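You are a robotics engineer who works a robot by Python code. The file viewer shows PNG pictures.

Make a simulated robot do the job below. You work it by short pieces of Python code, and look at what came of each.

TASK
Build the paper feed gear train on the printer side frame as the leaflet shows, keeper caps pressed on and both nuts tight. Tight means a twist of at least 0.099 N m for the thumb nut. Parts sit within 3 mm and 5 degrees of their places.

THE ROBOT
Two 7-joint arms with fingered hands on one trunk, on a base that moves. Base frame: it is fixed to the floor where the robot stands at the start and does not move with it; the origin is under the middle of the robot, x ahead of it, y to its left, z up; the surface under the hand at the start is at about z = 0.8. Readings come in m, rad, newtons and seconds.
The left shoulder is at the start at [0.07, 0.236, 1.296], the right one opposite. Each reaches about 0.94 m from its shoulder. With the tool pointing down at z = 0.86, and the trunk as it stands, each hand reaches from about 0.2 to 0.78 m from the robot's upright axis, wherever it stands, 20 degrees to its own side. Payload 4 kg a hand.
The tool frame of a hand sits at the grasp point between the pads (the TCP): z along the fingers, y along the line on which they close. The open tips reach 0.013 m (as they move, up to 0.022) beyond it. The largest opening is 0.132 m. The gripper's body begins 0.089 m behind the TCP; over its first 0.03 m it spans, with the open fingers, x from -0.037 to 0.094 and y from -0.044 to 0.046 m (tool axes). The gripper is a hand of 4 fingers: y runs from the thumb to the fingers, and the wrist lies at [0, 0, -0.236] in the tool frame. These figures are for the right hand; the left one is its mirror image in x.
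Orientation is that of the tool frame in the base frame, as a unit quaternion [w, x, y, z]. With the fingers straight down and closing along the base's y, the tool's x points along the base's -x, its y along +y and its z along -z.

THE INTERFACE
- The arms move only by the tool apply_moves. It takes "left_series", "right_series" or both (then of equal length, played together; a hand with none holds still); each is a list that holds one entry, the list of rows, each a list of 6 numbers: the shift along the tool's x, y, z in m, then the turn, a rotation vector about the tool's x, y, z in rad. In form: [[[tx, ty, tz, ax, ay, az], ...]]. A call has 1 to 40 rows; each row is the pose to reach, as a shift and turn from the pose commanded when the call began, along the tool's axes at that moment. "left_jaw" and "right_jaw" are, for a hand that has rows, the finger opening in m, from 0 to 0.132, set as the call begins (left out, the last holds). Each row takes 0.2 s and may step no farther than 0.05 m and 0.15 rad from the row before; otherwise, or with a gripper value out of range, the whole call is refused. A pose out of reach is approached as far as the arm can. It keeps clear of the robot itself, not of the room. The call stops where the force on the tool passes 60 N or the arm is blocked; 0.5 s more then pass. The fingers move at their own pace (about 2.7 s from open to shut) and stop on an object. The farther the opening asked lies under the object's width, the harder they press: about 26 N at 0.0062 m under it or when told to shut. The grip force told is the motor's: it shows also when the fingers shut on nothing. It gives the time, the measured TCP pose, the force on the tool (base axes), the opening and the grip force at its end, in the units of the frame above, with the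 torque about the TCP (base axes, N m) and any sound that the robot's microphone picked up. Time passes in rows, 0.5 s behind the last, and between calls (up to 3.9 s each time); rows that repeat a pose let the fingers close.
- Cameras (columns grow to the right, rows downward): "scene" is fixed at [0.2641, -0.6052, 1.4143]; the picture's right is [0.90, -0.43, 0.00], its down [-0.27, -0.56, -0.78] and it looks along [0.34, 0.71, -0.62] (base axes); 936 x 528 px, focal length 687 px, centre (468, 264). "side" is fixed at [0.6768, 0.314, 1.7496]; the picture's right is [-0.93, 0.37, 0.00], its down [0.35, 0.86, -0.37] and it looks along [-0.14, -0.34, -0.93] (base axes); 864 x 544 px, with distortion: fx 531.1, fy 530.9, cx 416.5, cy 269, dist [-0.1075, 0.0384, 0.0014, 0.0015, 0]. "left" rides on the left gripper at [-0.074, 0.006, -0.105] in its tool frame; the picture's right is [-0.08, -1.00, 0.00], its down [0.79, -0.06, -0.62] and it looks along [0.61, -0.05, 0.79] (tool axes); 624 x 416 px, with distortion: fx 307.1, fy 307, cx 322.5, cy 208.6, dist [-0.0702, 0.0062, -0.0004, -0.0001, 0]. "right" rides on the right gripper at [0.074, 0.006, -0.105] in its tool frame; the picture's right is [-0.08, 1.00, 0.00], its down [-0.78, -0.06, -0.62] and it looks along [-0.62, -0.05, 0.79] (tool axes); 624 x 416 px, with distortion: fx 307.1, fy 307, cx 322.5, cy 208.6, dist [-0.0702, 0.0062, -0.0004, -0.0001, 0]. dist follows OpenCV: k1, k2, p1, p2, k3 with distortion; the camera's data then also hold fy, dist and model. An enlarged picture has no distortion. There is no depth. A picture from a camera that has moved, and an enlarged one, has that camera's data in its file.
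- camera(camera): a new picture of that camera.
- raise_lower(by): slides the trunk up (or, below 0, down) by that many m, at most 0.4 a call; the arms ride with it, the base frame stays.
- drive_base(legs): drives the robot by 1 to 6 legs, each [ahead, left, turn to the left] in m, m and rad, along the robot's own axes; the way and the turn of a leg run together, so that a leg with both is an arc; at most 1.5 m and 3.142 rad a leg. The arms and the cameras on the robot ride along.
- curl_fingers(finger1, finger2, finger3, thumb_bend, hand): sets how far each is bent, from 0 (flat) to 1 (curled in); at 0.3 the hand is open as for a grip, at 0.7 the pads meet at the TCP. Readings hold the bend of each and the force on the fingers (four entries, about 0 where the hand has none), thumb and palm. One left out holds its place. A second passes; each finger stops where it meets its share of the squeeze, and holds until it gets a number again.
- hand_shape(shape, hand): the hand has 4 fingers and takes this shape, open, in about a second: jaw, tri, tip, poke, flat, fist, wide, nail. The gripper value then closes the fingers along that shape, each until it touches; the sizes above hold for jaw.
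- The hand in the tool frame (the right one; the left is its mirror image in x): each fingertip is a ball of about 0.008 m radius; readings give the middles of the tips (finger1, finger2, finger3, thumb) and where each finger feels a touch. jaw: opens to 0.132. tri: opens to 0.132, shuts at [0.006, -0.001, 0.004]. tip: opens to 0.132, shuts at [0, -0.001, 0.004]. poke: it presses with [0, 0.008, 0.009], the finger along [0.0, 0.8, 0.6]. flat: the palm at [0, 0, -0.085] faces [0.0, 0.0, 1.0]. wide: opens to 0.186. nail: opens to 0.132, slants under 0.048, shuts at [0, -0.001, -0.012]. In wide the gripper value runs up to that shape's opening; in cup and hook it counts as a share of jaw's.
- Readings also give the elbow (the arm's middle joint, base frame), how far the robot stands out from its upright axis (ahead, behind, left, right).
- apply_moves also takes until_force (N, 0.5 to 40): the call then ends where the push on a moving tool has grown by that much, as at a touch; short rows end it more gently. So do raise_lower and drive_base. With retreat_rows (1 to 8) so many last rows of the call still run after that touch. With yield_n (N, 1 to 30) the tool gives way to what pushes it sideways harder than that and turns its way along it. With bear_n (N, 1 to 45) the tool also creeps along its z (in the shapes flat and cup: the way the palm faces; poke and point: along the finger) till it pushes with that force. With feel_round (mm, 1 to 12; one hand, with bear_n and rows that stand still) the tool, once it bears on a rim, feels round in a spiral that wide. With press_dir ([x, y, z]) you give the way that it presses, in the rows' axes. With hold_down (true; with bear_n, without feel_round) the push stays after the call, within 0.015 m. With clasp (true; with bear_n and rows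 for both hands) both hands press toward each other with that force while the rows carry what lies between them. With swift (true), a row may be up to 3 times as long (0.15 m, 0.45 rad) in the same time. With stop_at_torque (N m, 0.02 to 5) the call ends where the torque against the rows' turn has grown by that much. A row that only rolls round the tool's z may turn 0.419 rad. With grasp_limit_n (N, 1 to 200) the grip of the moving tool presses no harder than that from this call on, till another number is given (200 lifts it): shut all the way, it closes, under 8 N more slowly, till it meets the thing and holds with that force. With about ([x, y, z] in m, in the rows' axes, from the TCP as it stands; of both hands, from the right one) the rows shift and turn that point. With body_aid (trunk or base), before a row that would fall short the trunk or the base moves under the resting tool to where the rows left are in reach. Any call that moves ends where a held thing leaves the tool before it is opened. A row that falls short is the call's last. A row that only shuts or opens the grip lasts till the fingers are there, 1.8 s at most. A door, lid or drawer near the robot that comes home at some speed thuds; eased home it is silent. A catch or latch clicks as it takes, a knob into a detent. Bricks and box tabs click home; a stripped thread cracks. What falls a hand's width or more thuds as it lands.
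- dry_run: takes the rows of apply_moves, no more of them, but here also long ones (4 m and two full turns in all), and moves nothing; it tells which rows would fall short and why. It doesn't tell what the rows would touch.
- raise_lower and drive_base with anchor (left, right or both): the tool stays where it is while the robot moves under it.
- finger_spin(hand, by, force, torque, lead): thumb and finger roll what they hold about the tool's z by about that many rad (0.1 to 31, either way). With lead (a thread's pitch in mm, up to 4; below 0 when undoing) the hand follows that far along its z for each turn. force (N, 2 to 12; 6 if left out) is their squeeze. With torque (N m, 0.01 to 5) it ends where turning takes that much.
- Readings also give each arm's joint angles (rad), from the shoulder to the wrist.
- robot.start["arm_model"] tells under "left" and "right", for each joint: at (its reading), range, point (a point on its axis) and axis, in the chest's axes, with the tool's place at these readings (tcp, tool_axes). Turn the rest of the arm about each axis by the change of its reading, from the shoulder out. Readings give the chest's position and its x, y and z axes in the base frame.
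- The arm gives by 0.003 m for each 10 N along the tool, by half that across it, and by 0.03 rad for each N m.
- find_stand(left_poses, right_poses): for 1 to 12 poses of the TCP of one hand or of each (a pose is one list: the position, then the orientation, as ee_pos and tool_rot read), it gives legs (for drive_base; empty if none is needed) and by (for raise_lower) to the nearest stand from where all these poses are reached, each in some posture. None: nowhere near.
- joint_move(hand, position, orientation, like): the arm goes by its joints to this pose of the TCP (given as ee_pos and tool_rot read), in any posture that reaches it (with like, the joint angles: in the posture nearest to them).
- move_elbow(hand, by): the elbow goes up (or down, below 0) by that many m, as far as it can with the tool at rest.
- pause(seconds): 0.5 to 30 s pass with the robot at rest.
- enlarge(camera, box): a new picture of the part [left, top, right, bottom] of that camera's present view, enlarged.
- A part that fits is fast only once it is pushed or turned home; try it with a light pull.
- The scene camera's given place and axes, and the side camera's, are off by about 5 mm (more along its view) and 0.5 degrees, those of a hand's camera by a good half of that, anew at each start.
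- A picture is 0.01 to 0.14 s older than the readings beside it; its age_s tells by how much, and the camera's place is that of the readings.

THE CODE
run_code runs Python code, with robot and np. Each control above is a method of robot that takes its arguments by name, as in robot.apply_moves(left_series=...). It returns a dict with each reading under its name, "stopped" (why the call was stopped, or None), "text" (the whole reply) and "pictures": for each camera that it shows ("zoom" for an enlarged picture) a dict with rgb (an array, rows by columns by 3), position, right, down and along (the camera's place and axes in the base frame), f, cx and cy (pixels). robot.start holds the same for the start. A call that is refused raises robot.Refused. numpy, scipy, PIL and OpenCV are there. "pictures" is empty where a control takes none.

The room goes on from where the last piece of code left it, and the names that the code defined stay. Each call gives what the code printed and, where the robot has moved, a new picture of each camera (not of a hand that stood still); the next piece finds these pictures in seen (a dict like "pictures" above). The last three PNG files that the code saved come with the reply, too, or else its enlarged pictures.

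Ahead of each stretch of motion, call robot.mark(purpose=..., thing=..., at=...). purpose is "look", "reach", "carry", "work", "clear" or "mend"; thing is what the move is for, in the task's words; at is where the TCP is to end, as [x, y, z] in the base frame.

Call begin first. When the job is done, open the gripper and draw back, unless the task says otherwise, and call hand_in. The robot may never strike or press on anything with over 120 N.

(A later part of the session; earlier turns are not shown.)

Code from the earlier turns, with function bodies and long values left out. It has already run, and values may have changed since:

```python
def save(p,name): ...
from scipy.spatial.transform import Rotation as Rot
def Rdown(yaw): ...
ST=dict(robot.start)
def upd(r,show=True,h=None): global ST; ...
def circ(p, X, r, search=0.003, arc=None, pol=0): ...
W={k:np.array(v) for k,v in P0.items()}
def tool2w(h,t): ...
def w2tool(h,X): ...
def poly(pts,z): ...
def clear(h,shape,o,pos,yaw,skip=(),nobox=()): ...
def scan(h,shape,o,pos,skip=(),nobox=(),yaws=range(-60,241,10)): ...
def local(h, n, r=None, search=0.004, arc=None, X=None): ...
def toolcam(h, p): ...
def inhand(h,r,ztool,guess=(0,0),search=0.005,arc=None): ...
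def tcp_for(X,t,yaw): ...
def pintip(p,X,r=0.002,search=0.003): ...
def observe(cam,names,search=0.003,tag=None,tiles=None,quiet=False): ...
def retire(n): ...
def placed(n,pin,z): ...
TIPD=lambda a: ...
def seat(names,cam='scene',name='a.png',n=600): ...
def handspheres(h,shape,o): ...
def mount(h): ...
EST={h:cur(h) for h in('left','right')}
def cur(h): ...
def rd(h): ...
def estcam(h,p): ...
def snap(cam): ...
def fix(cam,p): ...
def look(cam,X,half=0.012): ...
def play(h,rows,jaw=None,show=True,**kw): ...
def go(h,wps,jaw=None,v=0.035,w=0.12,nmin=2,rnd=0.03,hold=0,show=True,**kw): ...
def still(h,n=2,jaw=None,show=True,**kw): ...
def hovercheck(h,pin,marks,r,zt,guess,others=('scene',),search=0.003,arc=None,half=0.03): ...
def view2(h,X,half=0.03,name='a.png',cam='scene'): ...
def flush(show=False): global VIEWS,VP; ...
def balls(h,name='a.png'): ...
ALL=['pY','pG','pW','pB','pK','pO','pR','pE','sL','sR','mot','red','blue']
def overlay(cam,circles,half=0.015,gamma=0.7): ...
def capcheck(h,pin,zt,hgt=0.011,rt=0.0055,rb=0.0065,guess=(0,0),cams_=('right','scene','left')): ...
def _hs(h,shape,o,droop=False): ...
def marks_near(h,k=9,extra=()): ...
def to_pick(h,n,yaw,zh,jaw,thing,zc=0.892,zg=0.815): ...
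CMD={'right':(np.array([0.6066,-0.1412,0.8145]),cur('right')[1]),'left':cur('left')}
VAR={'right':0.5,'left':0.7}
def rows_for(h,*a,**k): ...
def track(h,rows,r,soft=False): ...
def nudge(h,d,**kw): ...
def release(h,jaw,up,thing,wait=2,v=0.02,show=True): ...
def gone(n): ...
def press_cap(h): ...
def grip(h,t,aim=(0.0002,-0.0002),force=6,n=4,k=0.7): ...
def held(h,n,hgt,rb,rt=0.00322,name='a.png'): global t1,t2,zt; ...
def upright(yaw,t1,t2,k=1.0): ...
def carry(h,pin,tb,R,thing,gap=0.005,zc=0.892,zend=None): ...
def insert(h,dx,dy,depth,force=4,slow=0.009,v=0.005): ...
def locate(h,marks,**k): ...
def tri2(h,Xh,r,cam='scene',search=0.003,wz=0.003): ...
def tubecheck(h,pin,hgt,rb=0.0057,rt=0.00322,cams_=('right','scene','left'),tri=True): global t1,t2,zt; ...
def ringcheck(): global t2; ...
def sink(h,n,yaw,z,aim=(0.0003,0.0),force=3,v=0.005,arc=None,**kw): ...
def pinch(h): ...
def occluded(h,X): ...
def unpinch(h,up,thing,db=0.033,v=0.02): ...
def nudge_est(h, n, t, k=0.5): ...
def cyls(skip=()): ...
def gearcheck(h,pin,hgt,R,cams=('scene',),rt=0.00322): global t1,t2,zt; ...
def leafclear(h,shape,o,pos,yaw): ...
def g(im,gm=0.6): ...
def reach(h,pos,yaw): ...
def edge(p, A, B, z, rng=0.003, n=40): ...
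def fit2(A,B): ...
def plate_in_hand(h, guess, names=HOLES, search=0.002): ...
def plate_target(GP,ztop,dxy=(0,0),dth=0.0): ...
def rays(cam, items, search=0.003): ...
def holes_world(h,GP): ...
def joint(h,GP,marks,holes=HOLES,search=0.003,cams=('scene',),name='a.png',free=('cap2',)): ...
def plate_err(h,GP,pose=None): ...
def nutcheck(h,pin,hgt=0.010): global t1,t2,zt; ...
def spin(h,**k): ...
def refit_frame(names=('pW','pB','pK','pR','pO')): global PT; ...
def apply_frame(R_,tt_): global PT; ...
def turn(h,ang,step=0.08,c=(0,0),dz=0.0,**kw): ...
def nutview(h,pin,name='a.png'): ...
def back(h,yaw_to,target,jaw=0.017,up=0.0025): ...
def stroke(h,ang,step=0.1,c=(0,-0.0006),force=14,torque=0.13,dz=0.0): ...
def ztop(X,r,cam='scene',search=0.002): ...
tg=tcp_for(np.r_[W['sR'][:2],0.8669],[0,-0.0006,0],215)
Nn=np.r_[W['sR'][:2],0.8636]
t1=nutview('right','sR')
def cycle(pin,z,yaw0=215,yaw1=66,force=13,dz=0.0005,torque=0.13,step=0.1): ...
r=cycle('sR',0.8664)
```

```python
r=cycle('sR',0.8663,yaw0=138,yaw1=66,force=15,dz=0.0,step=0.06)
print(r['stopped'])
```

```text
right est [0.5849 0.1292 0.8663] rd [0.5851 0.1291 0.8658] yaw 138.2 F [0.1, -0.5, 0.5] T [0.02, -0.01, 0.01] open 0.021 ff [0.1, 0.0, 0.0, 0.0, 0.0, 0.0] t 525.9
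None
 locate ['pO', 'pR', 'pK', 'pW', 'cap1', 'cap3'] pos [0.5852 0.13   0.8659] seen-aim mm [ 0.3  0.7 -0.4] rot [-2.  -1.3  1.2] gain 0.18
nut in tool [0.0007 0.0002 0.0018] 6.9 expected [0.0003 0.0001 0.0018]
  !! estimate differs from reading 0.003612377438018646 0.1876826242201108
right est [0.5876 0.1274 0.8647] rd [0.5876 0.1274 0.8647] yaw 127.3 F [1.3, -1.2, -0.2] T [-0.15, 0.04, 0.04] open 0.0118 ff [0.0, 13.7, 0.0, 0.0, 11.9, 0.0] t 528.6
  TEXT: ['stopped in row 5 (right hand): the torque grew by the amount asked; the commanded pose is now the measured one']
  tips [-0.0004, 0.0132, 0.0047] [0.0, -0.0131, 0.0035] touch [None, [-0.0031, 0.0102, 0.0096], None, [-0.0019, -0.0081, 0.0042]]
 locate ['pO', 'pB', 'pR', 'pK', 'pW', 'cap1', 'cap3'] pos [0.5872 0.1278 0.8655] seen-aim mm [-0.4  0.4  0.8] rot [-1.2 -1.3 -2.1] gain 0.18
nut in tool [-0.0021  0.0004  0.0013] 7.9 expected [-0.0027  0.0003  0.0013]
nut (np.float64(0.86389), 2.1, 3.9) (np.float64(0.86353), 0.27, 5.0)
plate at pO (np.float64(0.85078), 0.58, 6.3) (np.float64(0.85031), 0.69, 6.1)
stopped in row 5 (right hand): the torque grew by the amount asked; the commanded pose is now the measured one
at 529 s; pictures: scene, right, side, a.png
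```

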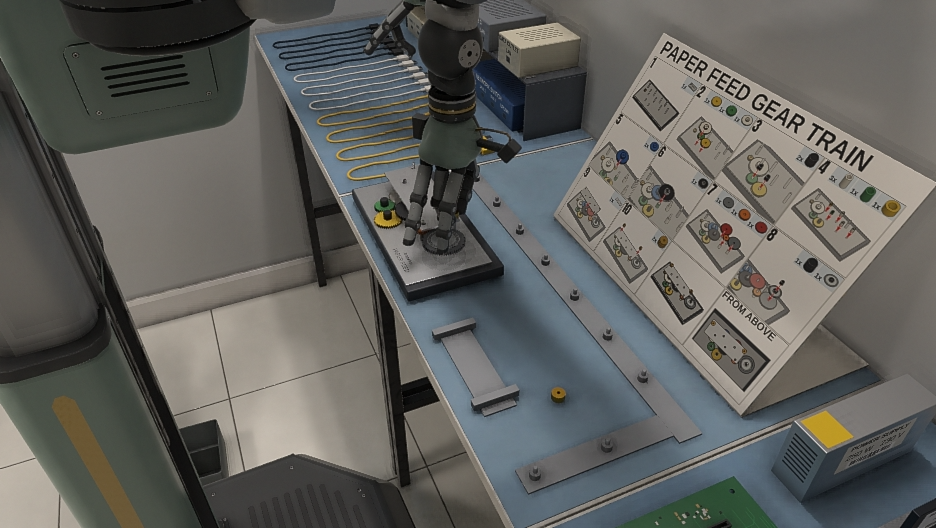

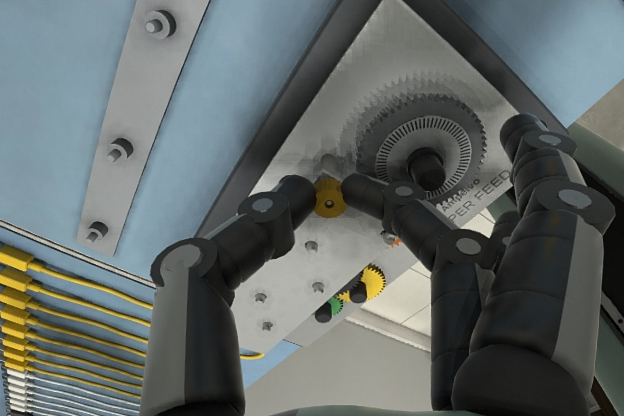

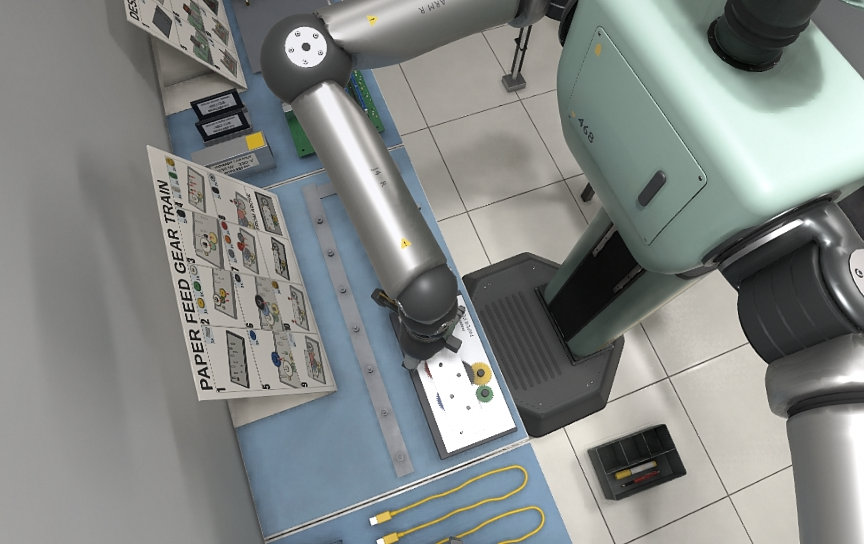

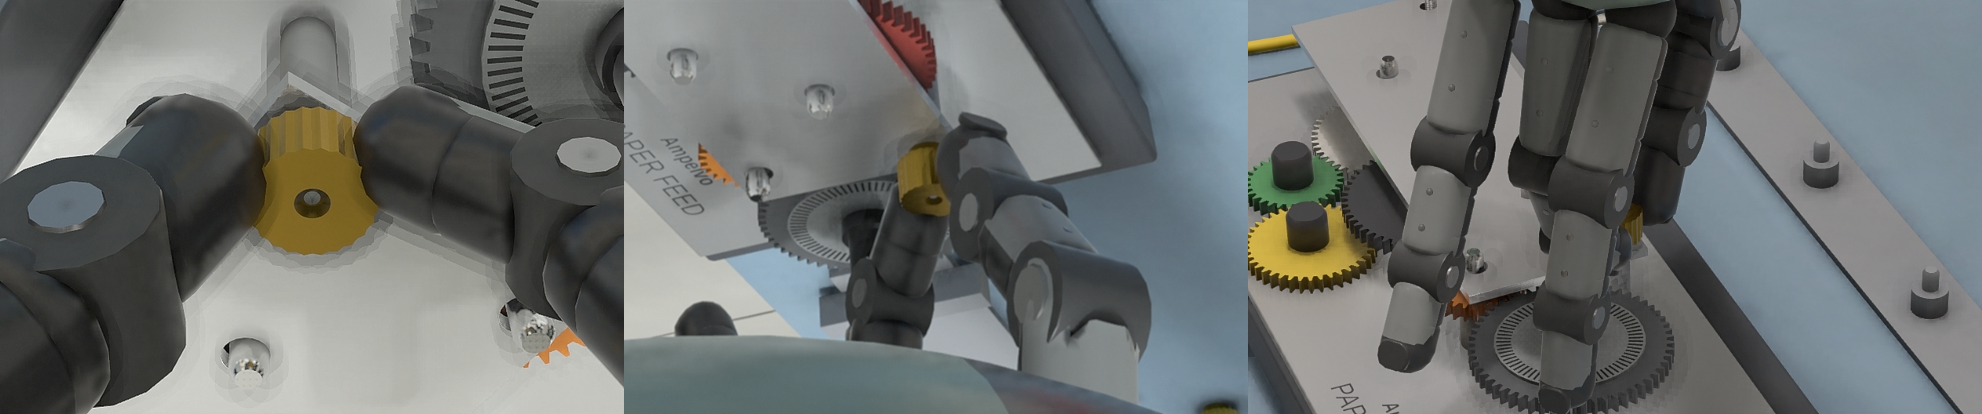

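```python
def Rlean(yaw,a=-6.0): return Rdown(np.radians(yaw))@Rot.from_euler('x',a,degrees=True).as_matrix()
CP=np.array([0.0,-0.0007,0.004])
def regrip(h,pin,yaw,z,a=-6.0,up=0.003,jaw=0.0205):
    R=Rlean(yaw,a); tg=np.r_[W[pin][:2],0]-R@CP; tg[2]=z; p0,R0=CMD[h]
    rows=[[0.0]*6]+rows_for(h,[(p0+[0,0,up],R0),(tg+[0,0,up],R),(tg,R)],v=0.002,w=0.14,rnd=0)
    return play(h,rows,jaw=jaw)
def vstroke(h,ang,step=0.06,force=15,torque=0.14,grip=True,pre=(0,0,0),dz=0.0):
    p0,R0=CMD[h]; ax=R0.T@np.array([0,0,-1.0]); n=int(np.ceil(abs(ang)/step)); pre=np.array(pre,float)
    rows=[[float(x) for x in np.r_[pre,0,0,0]]] if grip else []
    for a in np.linspace(0,ang,n+1)[1:]:
        d=pre+CP-Rot.from_rotvec(ax*a).apply(CP)+ax*dz*a/ang; rows.append([float(x) for x in np.r_[d,ax*a]])
    kw=dict(jaw=0.0,grasp_limit_n=force) if grip else {}
    r=play(h,rows,stop_at_torque=torque,**kw); print('  tips',r[h+'_fingertips'][1],r[h+'_fingertips'][3],'touch',r.get(h+'_touch')); return r
CMD['right']=(np.array([0.5872,0.1279,0.8652]),rd('right')[1]); EST['right']=CMD['right']; VAR['right']=1.0
r=regrip('right','sR',118,0.8659); print(r.get('right_touch'))
snap('right'); t1=nutview('right','sR'); print('axis in tool at pinch height',w2tool('right',np.r_[W['sR'][:2],0.8615]))
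```

```text
right est [0.5851 0.1295 0.8659] rd [0.5851 0.1279 0.8652] yaw 117.7 F [-0.5, 0.3, 0.3] T [-0.04, -0.03, 0.02] open 0.0201 ff [0.0, 0.0, 0.0, 0.1, 0.0, 0.0] t 531.3
None
 locate ['pB', 'sL', 'pR', 'pK', 'pW', 'cap1', 'cap3'] pos [0.5853 0.1297 0.8663] seen-aim mm [0.2 0.2 0.4] rot [ 6.1 -2.6 -4.4] gain 0.56
nut in tool [ 0.0007 -0.0003  0.0022] 7.3 expected [ 0.0001 -0.0002  0.0022]
axis in tool at pinch height [ 0.0001 -0.0005  0.0048]
at 531 s; pictures: scene, right, side, a.png
```

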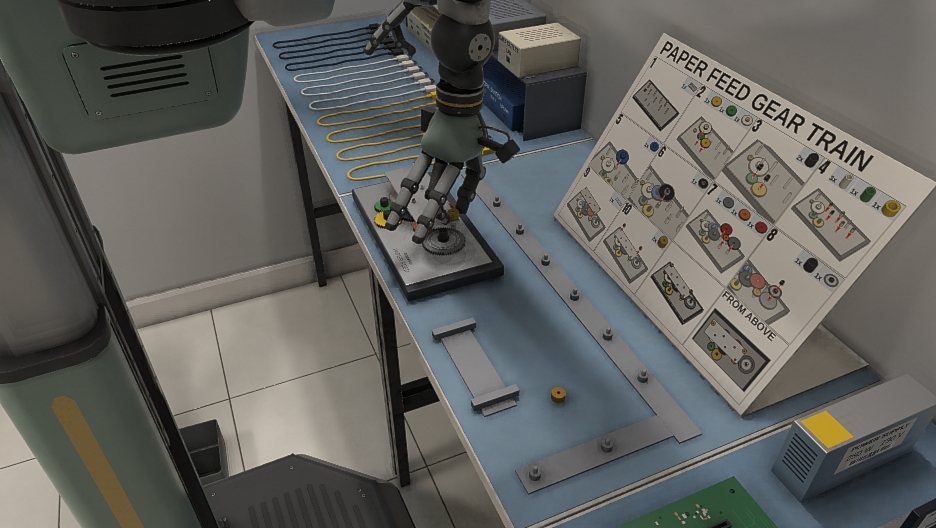

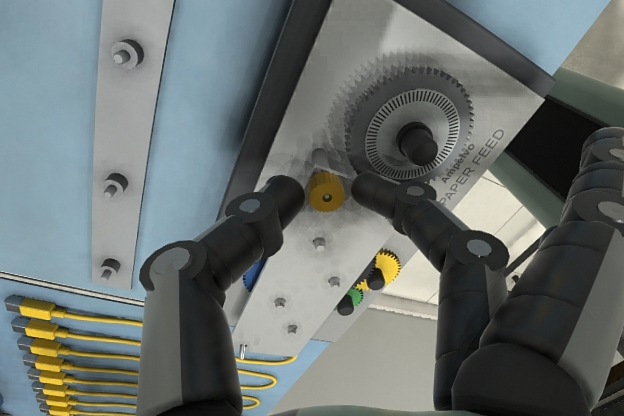

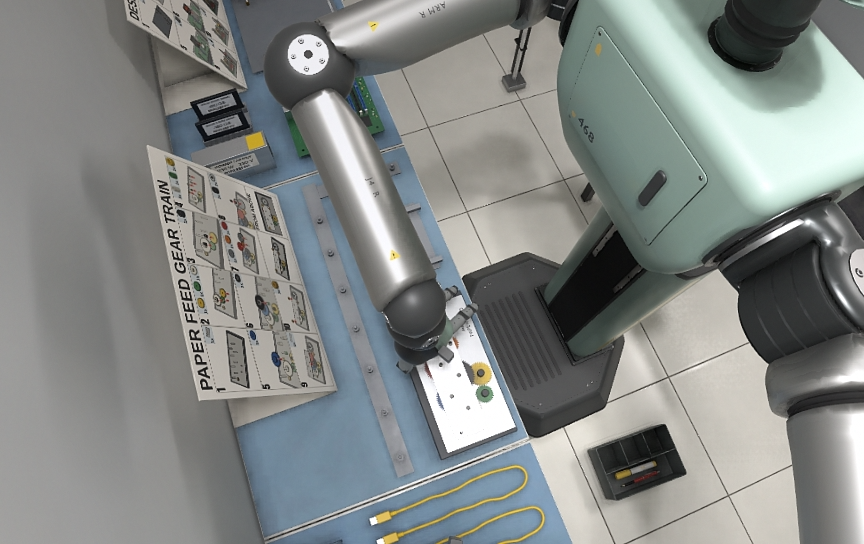

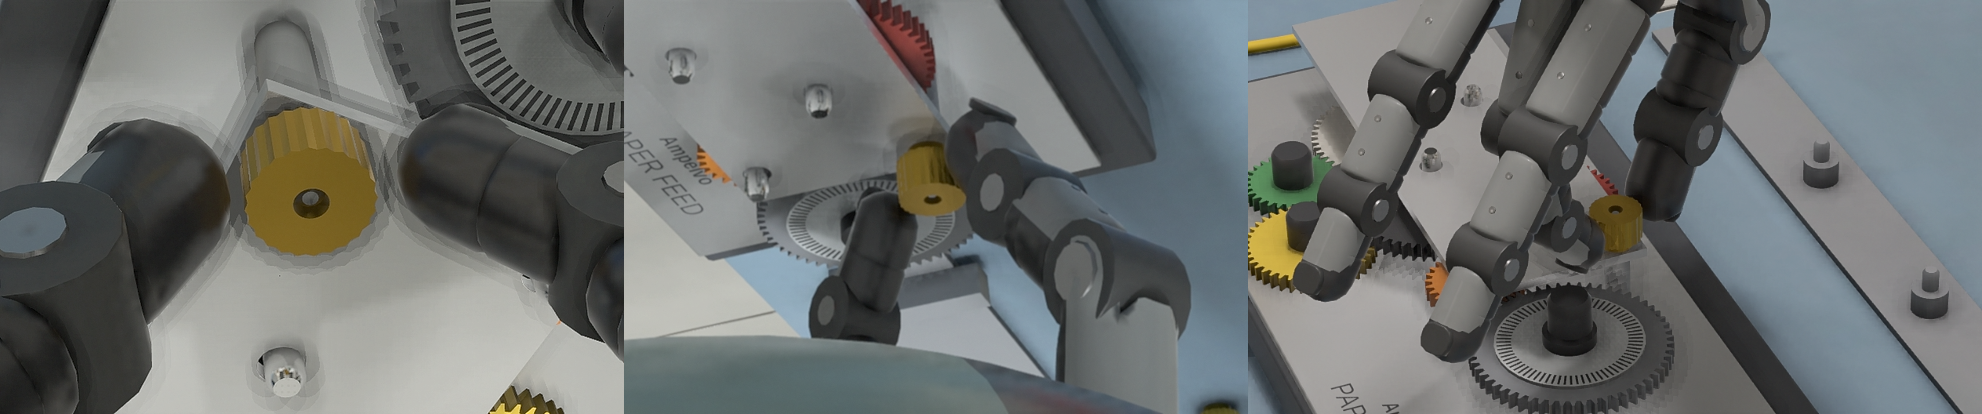

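```python
r=vstroke('right',1.6,0.06,force=15,torque=0.14); print(r['stopped'])
snap('right'); t1=nutview('right','sR'); Nn=np.r_[W['sR'][:2],0.8632]; print('nut',ztop(Nn,0.0022),ztop(Nn,0.0022,'left'))
print('plate at pO',ztop(np.r_[W['pO'][:2],0.851],0.0036),ztop(np.r_[W['pO'][:2],0.851],0.0036,'left'))
```

```text
right est [0.5853 0.13   0.8662] rd [0.5846 0.1292 0.8654] yaw 26.2 F [-0.8, -2.4, -0.1] T [0.0, 0.01, 0.02] open 0.0097 ff [0.0, 12.7, 0.0, 0.0, 14.4, 0.1] t 537.8
  tips [-0.0006, 0.0114, 0.0045] [0.0, -0.014, 0.0034] touch [None, [0.0001, 0.007, 0.0043], None, [-0.0003, -0.0079, 0.0041]]
None
 locate ['pO', 'pK', 'cap1', 'cap3'] pos [0.5858 0.1296 0.8665] seen-aim mm [ 0.4 -0.4  0.4] rot [ 2.5 -1.5  2. ] gain 0.38
nut in tool [ 0.001  -0.0001  0.0024] 10.0 expected [ 0.0004 -0.      0.0024]
nut (np.float64(0.86311), 0.02, 5.7) (np.float64(0.86324), 0.22, 5.9)
plate at pO (np.float64(0.8524), 0.85, 5.2) (np.float64(0.8517), 2.53, 4.3)
at 538 s; pictures: scene, right, side, a.png
```

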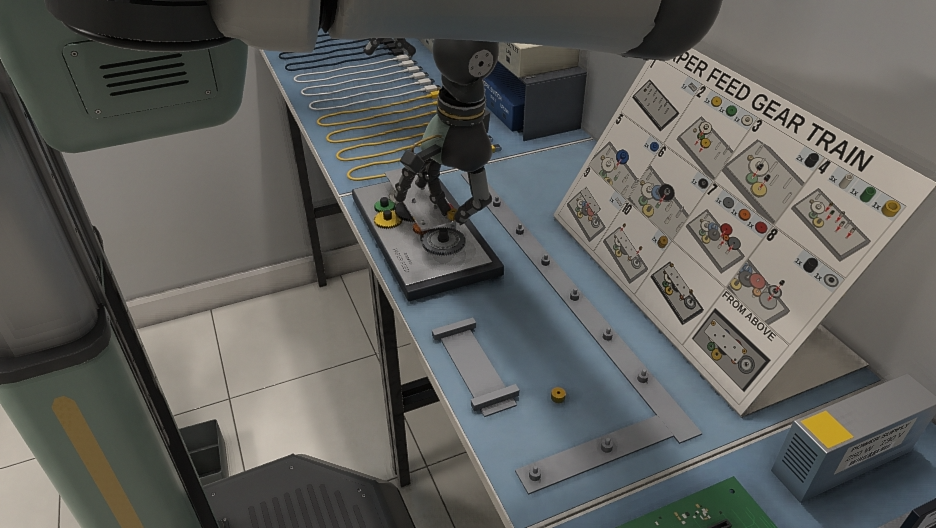

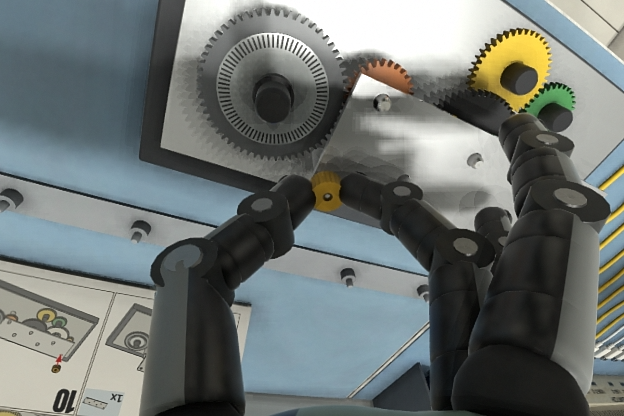

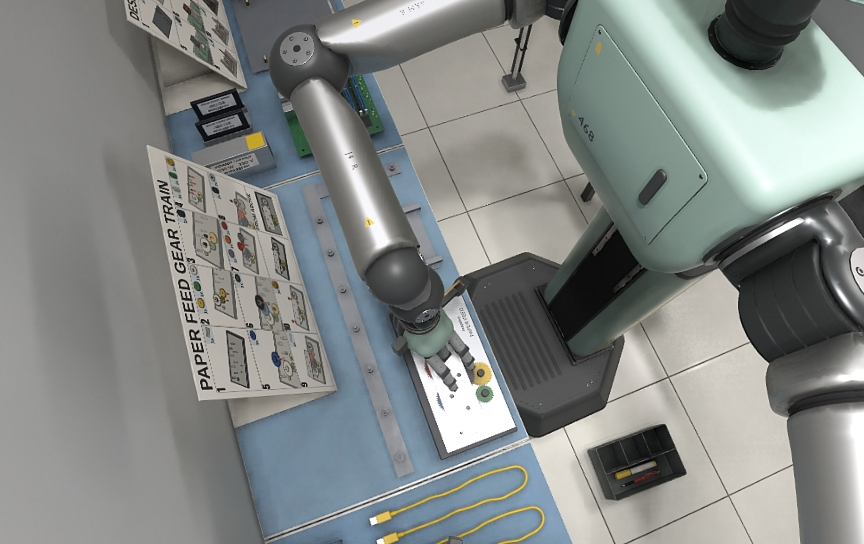

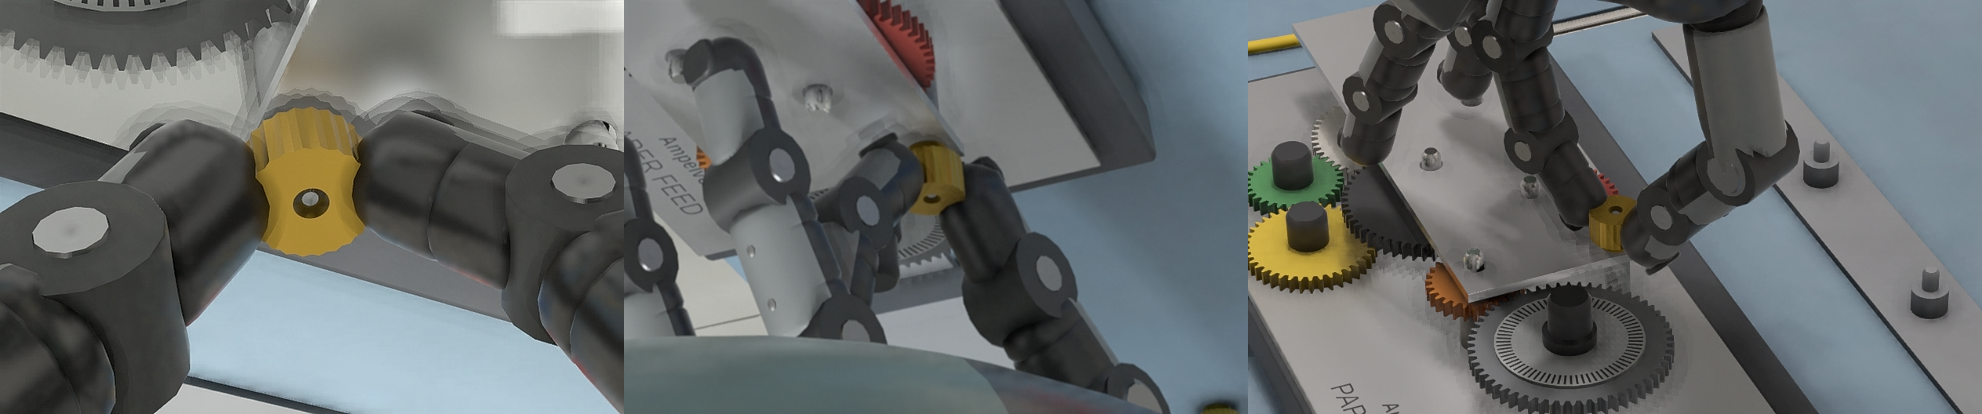

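```python
def leancycle(pin,yaw0,z,ang,force=15,torque=0.14,step=0.06):
    r=regrip('right',pin,yaw0,z,up=0.002); print(r.get('right_touch'))
    snap('right'); t1=nutview('right',pin); ax=w2tool('right',np.r_[W[pin][:2],0.8615]); print('axis in tool',ax)
    if max(r['right_finger forces'])<1.0 and np.hypot(ax[0],ax[1]+0.0007)<0.0017:
        r=vstroke('right',ang,step,force=force,torque=torque,pre=(0.5*ax[0],0.5*(ax[1]+0.0007),0)); print(r['stopped'])
        snap('right'); t1=nutview('right',pin); Nn=np.r_[W[pin][:2],0.8632]; print('nut',ztop(Nn,0.0022),ztop(Nn,0.0022,'left'))
    return r
r=leancycle('sR',118,0.8660,1.6)
```

```text
right est [0.5851 0.1295 0.866 ] rd [0.5845 0.1291 0.8658] yaw 118.1 F [0.3, -0.4, 0.4] T [0.01, 0.02, -0.02] open 0.019 ff [0.0, 0.0, 0.1, 0.1, 0.0, 0.0] t 542.1
None
 locate ['pB', 'sL', 'pR', 'pK', 'pW', 'cap1', 'cap3'] pos [0.5847 0.1303 0.8668] seen-aim mm [-0.4  0.8  0.8] rot [ 4.1  2.6 -0.3] gain 0.29
nut in tool [ 0.0015 -0.0006  0.0027] 7.5 expected [ 0.0009 -0.0006  0.0027]
axis in tool [ 0.0009 -0.0008  0.0053]
right est [0.5854 0.1298 0.8662] rd [0.5846 0.1295 0.8651] yaw 26.6 F [0.4, -0.4, -0.6] T [0.0, -0.01, 0.07] open 0.0098 ff [0.2, 14.4, 0.0, 0.0, 14.8, 0.0] t 548.6
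  tips [-0.0007, 0.0115, 0.005] [0.0003, -0.0151, 0.0031] touch [None, [0.0003, 0.0071, 0.0035], None, [-0.0002, -0.0087, 0.0037]]
None
 locate ['pO', 'pK', 'cap1', 'cap3'] pos [0.5856 0.1299 0.8663] seen-aim mm [0.3 0.1 0. ] rot [ 1.3 -1.5  6.4] gain 0.25
nut in tool [ 0.0011 -0.0004  0.0021] 10.3 expected [ 0.0004 -0.0003  0.0021]
nut (np.float64(0.86297), 0.04, 5.7) (np.float64(0.86313), 0.19, 6.4)
at 549 s; pictures: scene, side, a.png
```

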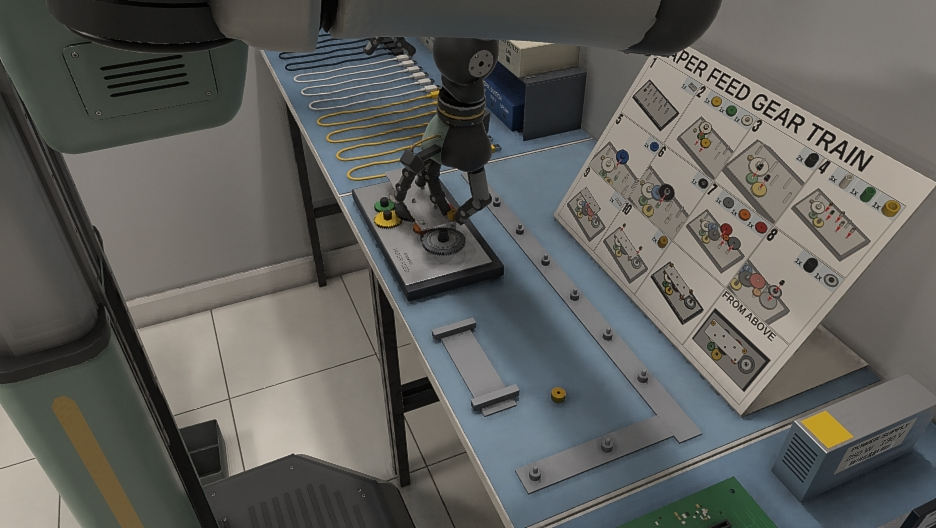

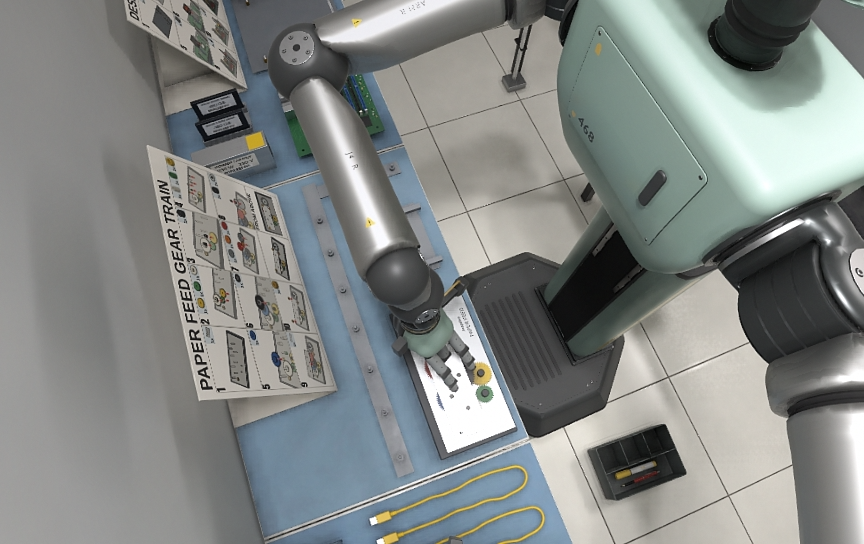

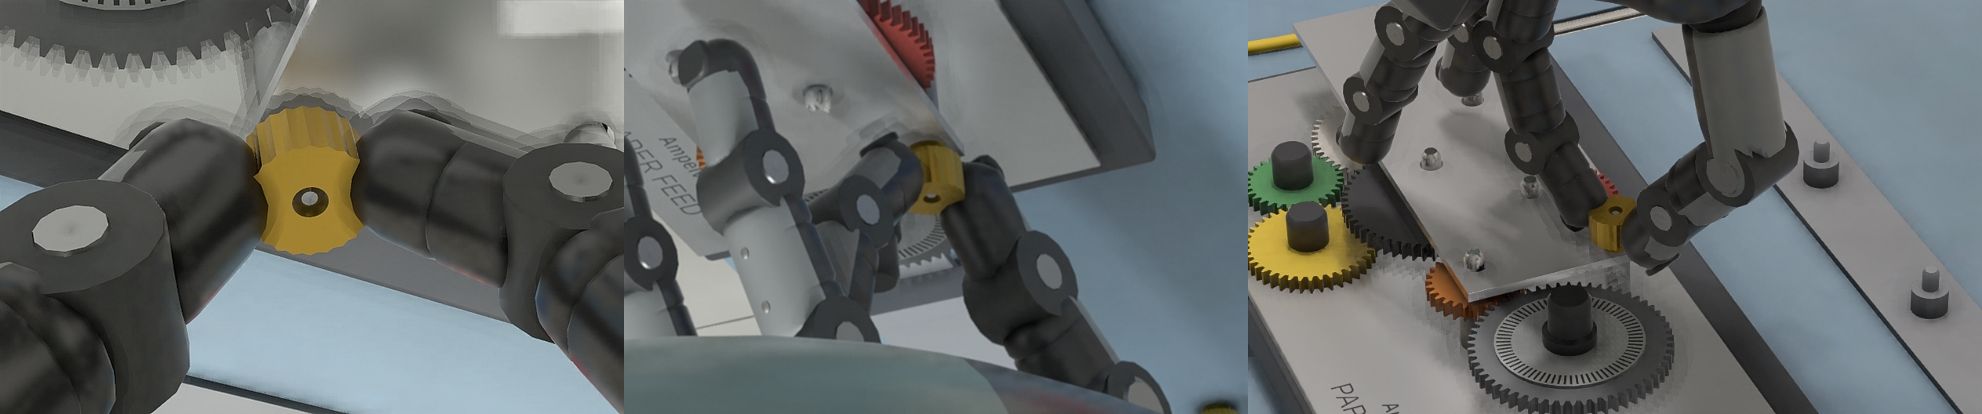

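```python
rr=robot.camera(camera='right'); print([k for k in rr.keys()]); print(rr['text'][:600])
```

```text
['stopped', 'text', 'taken', 'pictures']
taken
at 549 s; pictures: none, as the robot has not moved
```

```python
def tq(h='right',n=4):
    T=[]
    for _ in range(n):
        r=robot.pause(seconds=0.5); upd(r,False); T.append(r[h+'_ft_torque'])
    T=np.array(T); print('torque z',T[:,2],'mean',T.mean(0).round(3),'F',r.get(h+'_mean force'),'ff',r[h+'_finger forces'],'touch',r.get(h+'_touch')); return T[:,2].mean()
T0=tq()
if T0<0.12:
    r=vstroke('right',0.5,0.035,torque=float(max(0.03,0.145-T0)),grip=False); print(r['stopped'])
    T1=tq()
    snap('right'); t1=nutview('right','sR'); print('nut',ztop(Nn,0.0022),ztop(Nn,0.0022,'left'))
```

```text
torque z [0.09 0.09 0.08 0.04] mean [-0.025 -0.02   0.075] F [0.83, -1.56, 0.03] ff [0.1, 13.9, 0.0, 0.0, 15.5, 0.0] touch [None, [-0.0002, 0.0066, 0.0046], None, [-0.0005, -0.0083, 0.0035]]
right est [0.5856 0.1298 0.8662] rd [0.5842 0.1291 0.8652] yaw -2.2 F [2.6, 1.5, 0.4] T [0.01, -0.03, 0.15] open 0.0099 ff [0.0, 15.9, 0.0, 0.1, 14.3, 0.0] t 554.7
  tips [-0.0007, 0.0115, 0.005] [-0.0001, -0.0146, 0.003] touch [None, [-0.0007, 0.0063, 0.0049], None, [0.0007, -0.0085, 0.0038]]
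None
torque z [0.12 0.14 0.13 0.14] mean [ 0.012 -0.018  0.132] F [1.98, 1.68, 0.22] ff [0.1, 15.7, 0.1, 0.0, 14.3, 0.0] touch [None, [-0.0014, 0.0076, 0.0046], None, [0.0016, -0.0076, 0.0033]]
 locate ['pO', 'pR', 'pK'] pos [0.5854 0.1292 0.8664] seen-aim mm [-0.2 -0.6  0.1] rot [-0.5  3.9  2.2] gain 0.22
nut in tool [0.0007 0.0002 0.0023] 9.7 expected [0.     0.0002 0.0023]
nut (np.float64(0.86338), 1.72, 3.2) (np.float64(0.8617), 1.39, 1.8)
at 557 s; pictures: scene, right, side, a.png
```

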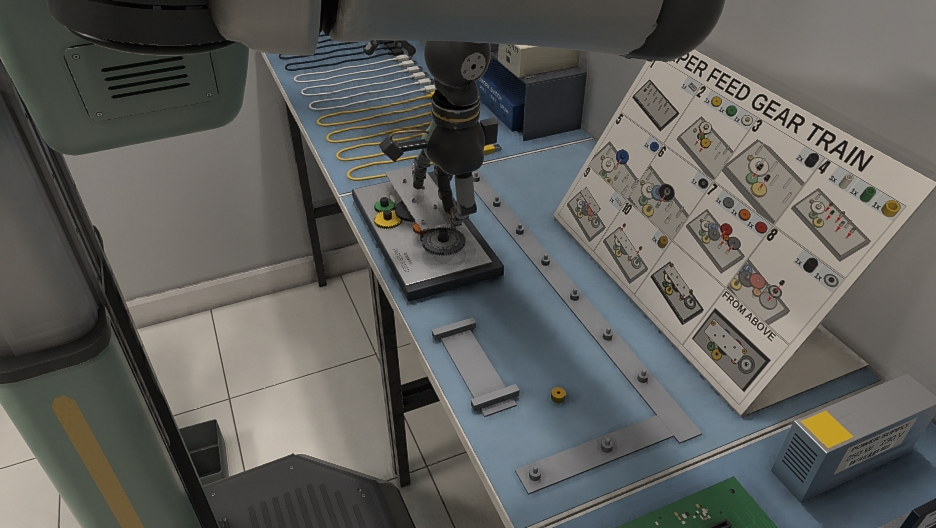

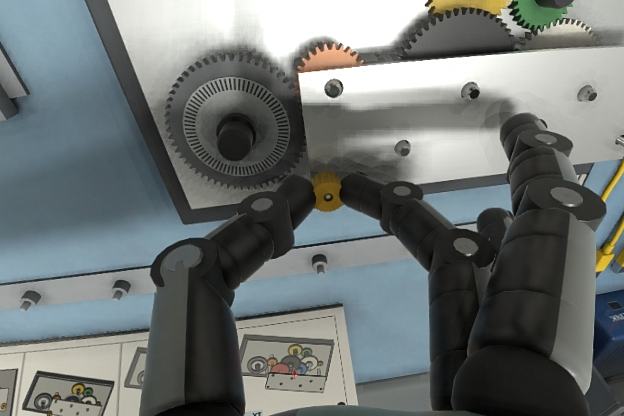

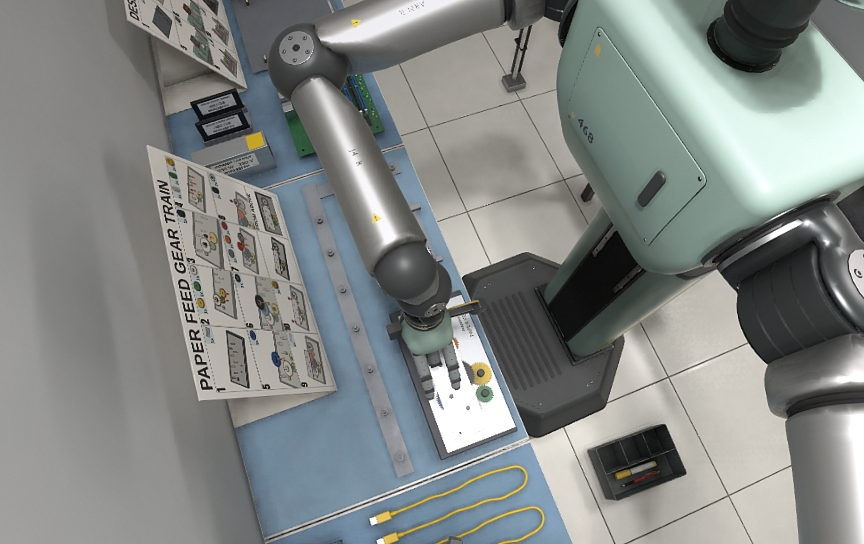

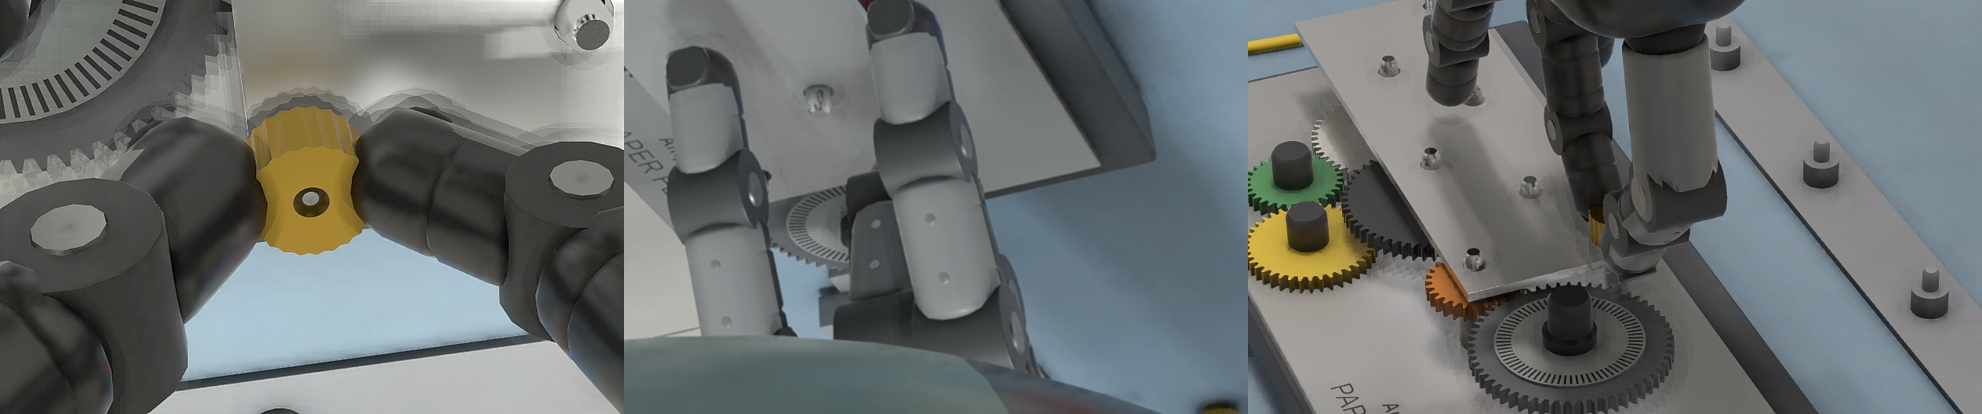

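```python
p0,R0=CMD['right']; robot.mark(purpose='clear',thing='thumb nut',at=[float(x) for x in p0+[0,0,0.03]])
r=play('right',[[0.0]*6]*2+rows_for('right',[(p0+[0,0,0.03],None)],v=0.015),jaw=0.0235)
W['nutA']=np.r_[W['sR'][:2],0.8629]
if 'sR' in ALL: ALL.remove('sR')
DROOP=True; scan('right','tip',0.028,[*W['nutB'][:2],0.815],skip=('nutB',),yaws=range(-30,11,5))
to_pick('right','nutB',-8,0.834,0.028,'thumb nut',zc=0.892,zg=0.815)
t_,s,im=inhand('right',0.0022,w2tool('right',W['nutB'])[2],(0,0),0.004); print('nut',t_,s)
save(im,'a.png')
```

```text
right est [0.5855 0.1297 0.8963] rd [0.584  0.1286 0.8957] yaw -2.4 F [-0.7, 0.0, 0.0] T [0.0, 0.0, 0.0] open 0.025 ff [0.0, 0.0, 0.0, 0.1, 0.1, 0.0] t 559.1
right tip -30:23 -25:28 -20:32 -15:31 -10:26 -5:19 0:12 5:6 10:1rest
right est [ 0.5745 -0.1783  0.834 ] rd [ 0.5733 -0.1787  0.833 ] yaw -7.9 F [0.4, 0.1, 0.5] T [-0.03, 0.01, 0.0] open 0.0285 ff [0.1, 0.0, 0.0, 0.0, 0.1, 0.1] t 562.0
 (too few marks to locate)
nutB in tool [0.     0.     0.0227]
nut [-0.0007  0.0007  0.0227] 8.68062686920166
at 562 s; pictures: scene, right, side, a.png
```

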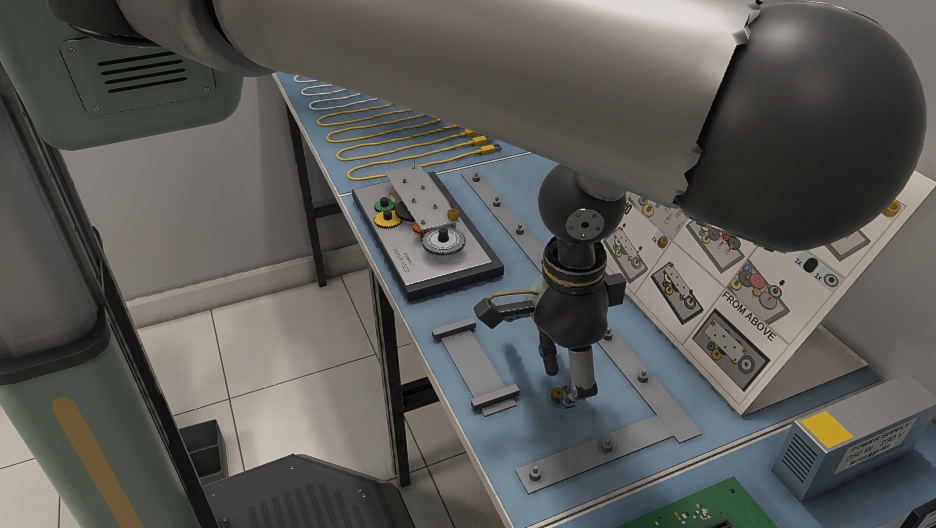

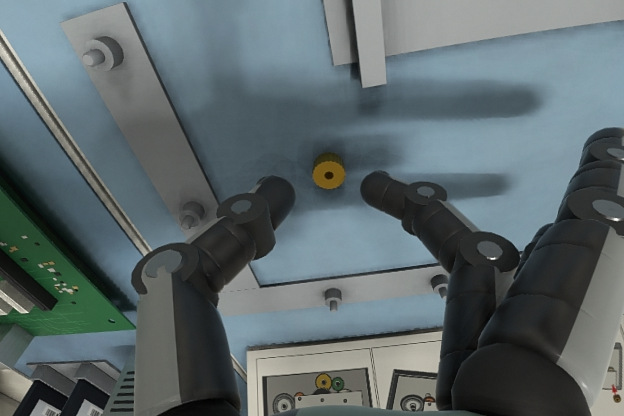

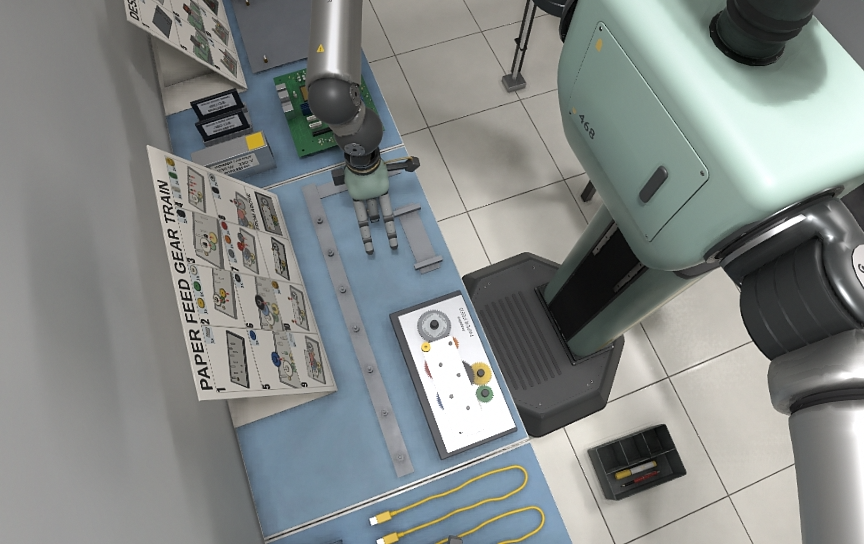

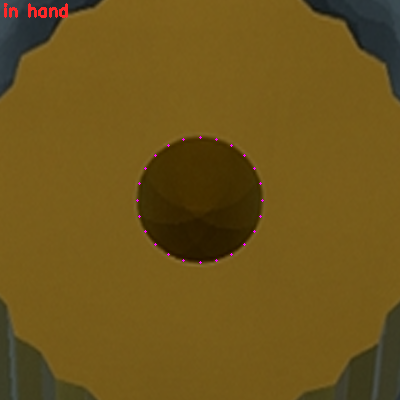

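```python
a_,R_,tt_=refit_frame()
print('nutA',ztop(W['nutA'],0.0022)); snap('left')
if np.linalg.norm(R_@W['sL'][:2]+tt_-W['sL'][:2])>0.00025: apply_frame(R_,tt_); W['nutA']=np.r_[W['sR'][:2],0.8629]; print('applied')
t_[0]*=0.5; nudge_est('right','nutB',t_,0.6)
t=sink('right','nutB',-8,0.8135,aim=(0.0,-0.0004),force=2.5,v=0.004)
print(ST['stopped'],ST['right_finger forces'])
view2('right',W['nutB'],0.025,cam='side')
```

```text
frame turn deg 0.04 shift at sR [ 0.06 -0.  ] res 0.12 5
nutA (np.float64(0.86305), 0.01, 7.1)
right est [ 0.5745 -0.1779  0.8158] rd [ 0.5743 -0.1791  0.8158] yaw -7.9 F [0.1, -0.3, -0.5] T [-0.01, -0.03, -0.01] open 0.0292 ff [0.0, 0.1, 0.1, 0.0, 0.1, 0.0] t 564.0
  TEXT: ["stopped in row 7 (right hand): the force on the tool changed by as much as was asked; the commanded pose now lies on the row's line, as far along as the tool got"]
 (too few marks to locate)
nutB in tool [-0.     -0.0004  0.0045] direct [-0.0011  0.0011  0.0045] 9.3 tips [[0.0228, 0.1016, -0.0125], [0.0003, 0.0219, 0.0052], [-0.0223, 0.1006, -0.009], [-0.0004, -0.0236, 0.004]]
stopped in row 7 (right hand): the force on the tool changed by as much as was asked; the commanded pose now lies on the row's line, as far along as the tool got [0.0, 0.1, 0.1, 0.0, 0.1, 0.0]
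at 564 s; pictures: scene, right, side, a.png
```

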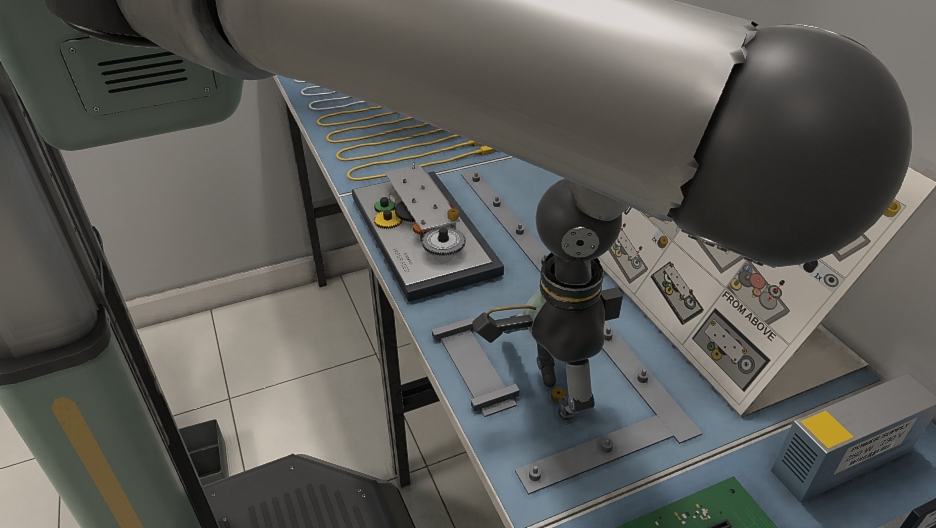

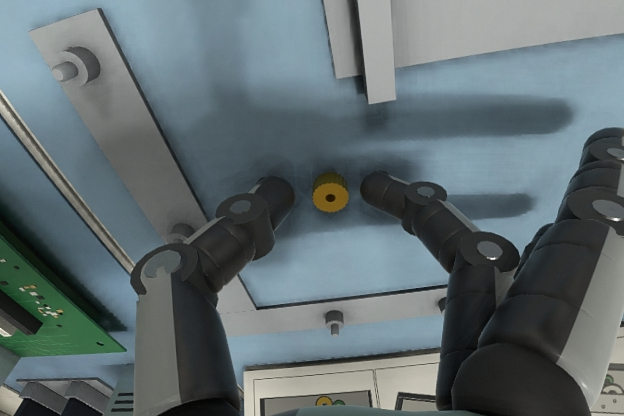

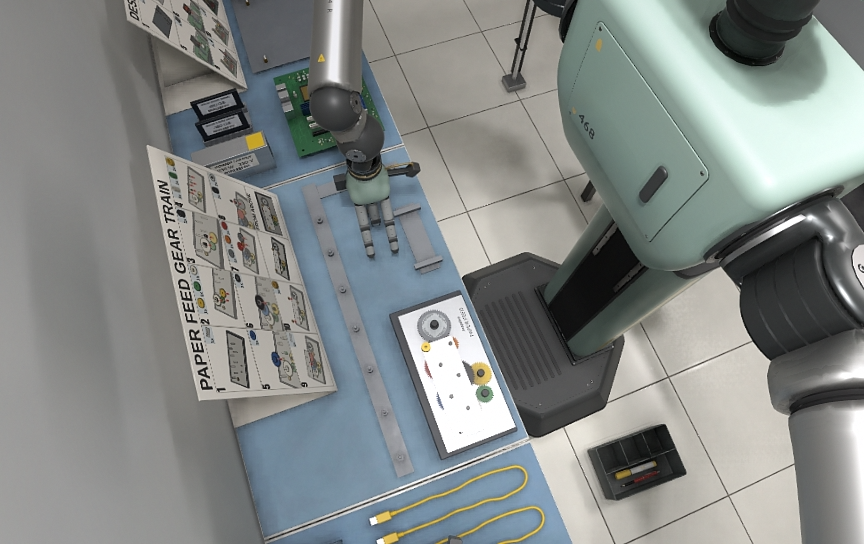

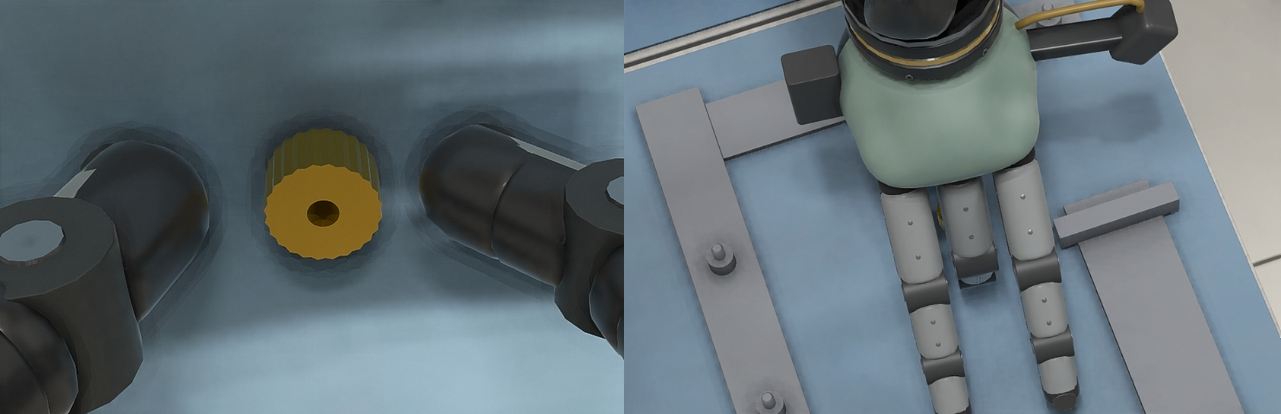

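```python
r=play('right',[[-0.0006,0.0012,0.0011,0,0,0]]*4,jaw=0.0,grasp_limit_n=6); print(r['right_fingertips'],r.get('right_touch'))
zt=0.0032
t1,s1,im1=inhand('right',0.0022,zt,(0,0),0.003); t2,s2,im2=inhand('right',0.0079,zt+0.009,t1[:2],0.0008,arc=[(120,240)]); print(t1,s1,t2,s2)
save(np.hstack([im1,im2,g(look('right',tool2w('right',t1),0.02)['rgb'][:400])]),'b.png')
for yaw in (-40,60,215,255): print('R sL',yaw,reach('right',[*W['sL'][:2],0.868],yaw))
DROOP=True; scan('right','tip',0.0205,[*W['sL'][:2],0.8672],skip=('sL',),nobox=('cover',),yaws=range(-40,261,10))
```

```text
right est [ 0.5753 -0.1768  0.8147] rd [ 0.5744 -0.1788  0.8139] yaw -8.4 F [-0.6, -0.2, 3.8] T [-0.03, 0.04, 0.04] open 0.0108 ff [0.0, 3.1, 0.0, 0.1, 5.9, 0.0] t 565.3
[[0.0228, 0.1016, -0.0125], [-0.0002, 0.0131, 0.0042], [-0.0229, 0.099, -0.0089], [-0.0001, -0.016, 0.004]] [None, [0.0009, 0.0077, 0.0045], None, [-0.0016, -0.0132, 0.0091]]
[ 0.0006 -0.0002  0.0032] 9.671643257141113 [ 0.0004 -0.0004  0.0122] 5.806311130523682
R sL -40 every row is in reach
R sL 60 every row is in reach
R sL 215 every row is in reach
R sL 255 every row is in reach
right tip -40:9 -30:10 -20:12 -10:14 0:17 10:21 20:24 30:25 40:24 50:23 60:23 70:22 80:22 90:21 100:15 110:14 120:12 130:10 140:4pK 150:8 160:9 170:5 180:5 190:9 200:11 210:18 220:24 230:23 240:23 250:22 260:22
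at 565 s; pictures: scene, right, side, b.png
```

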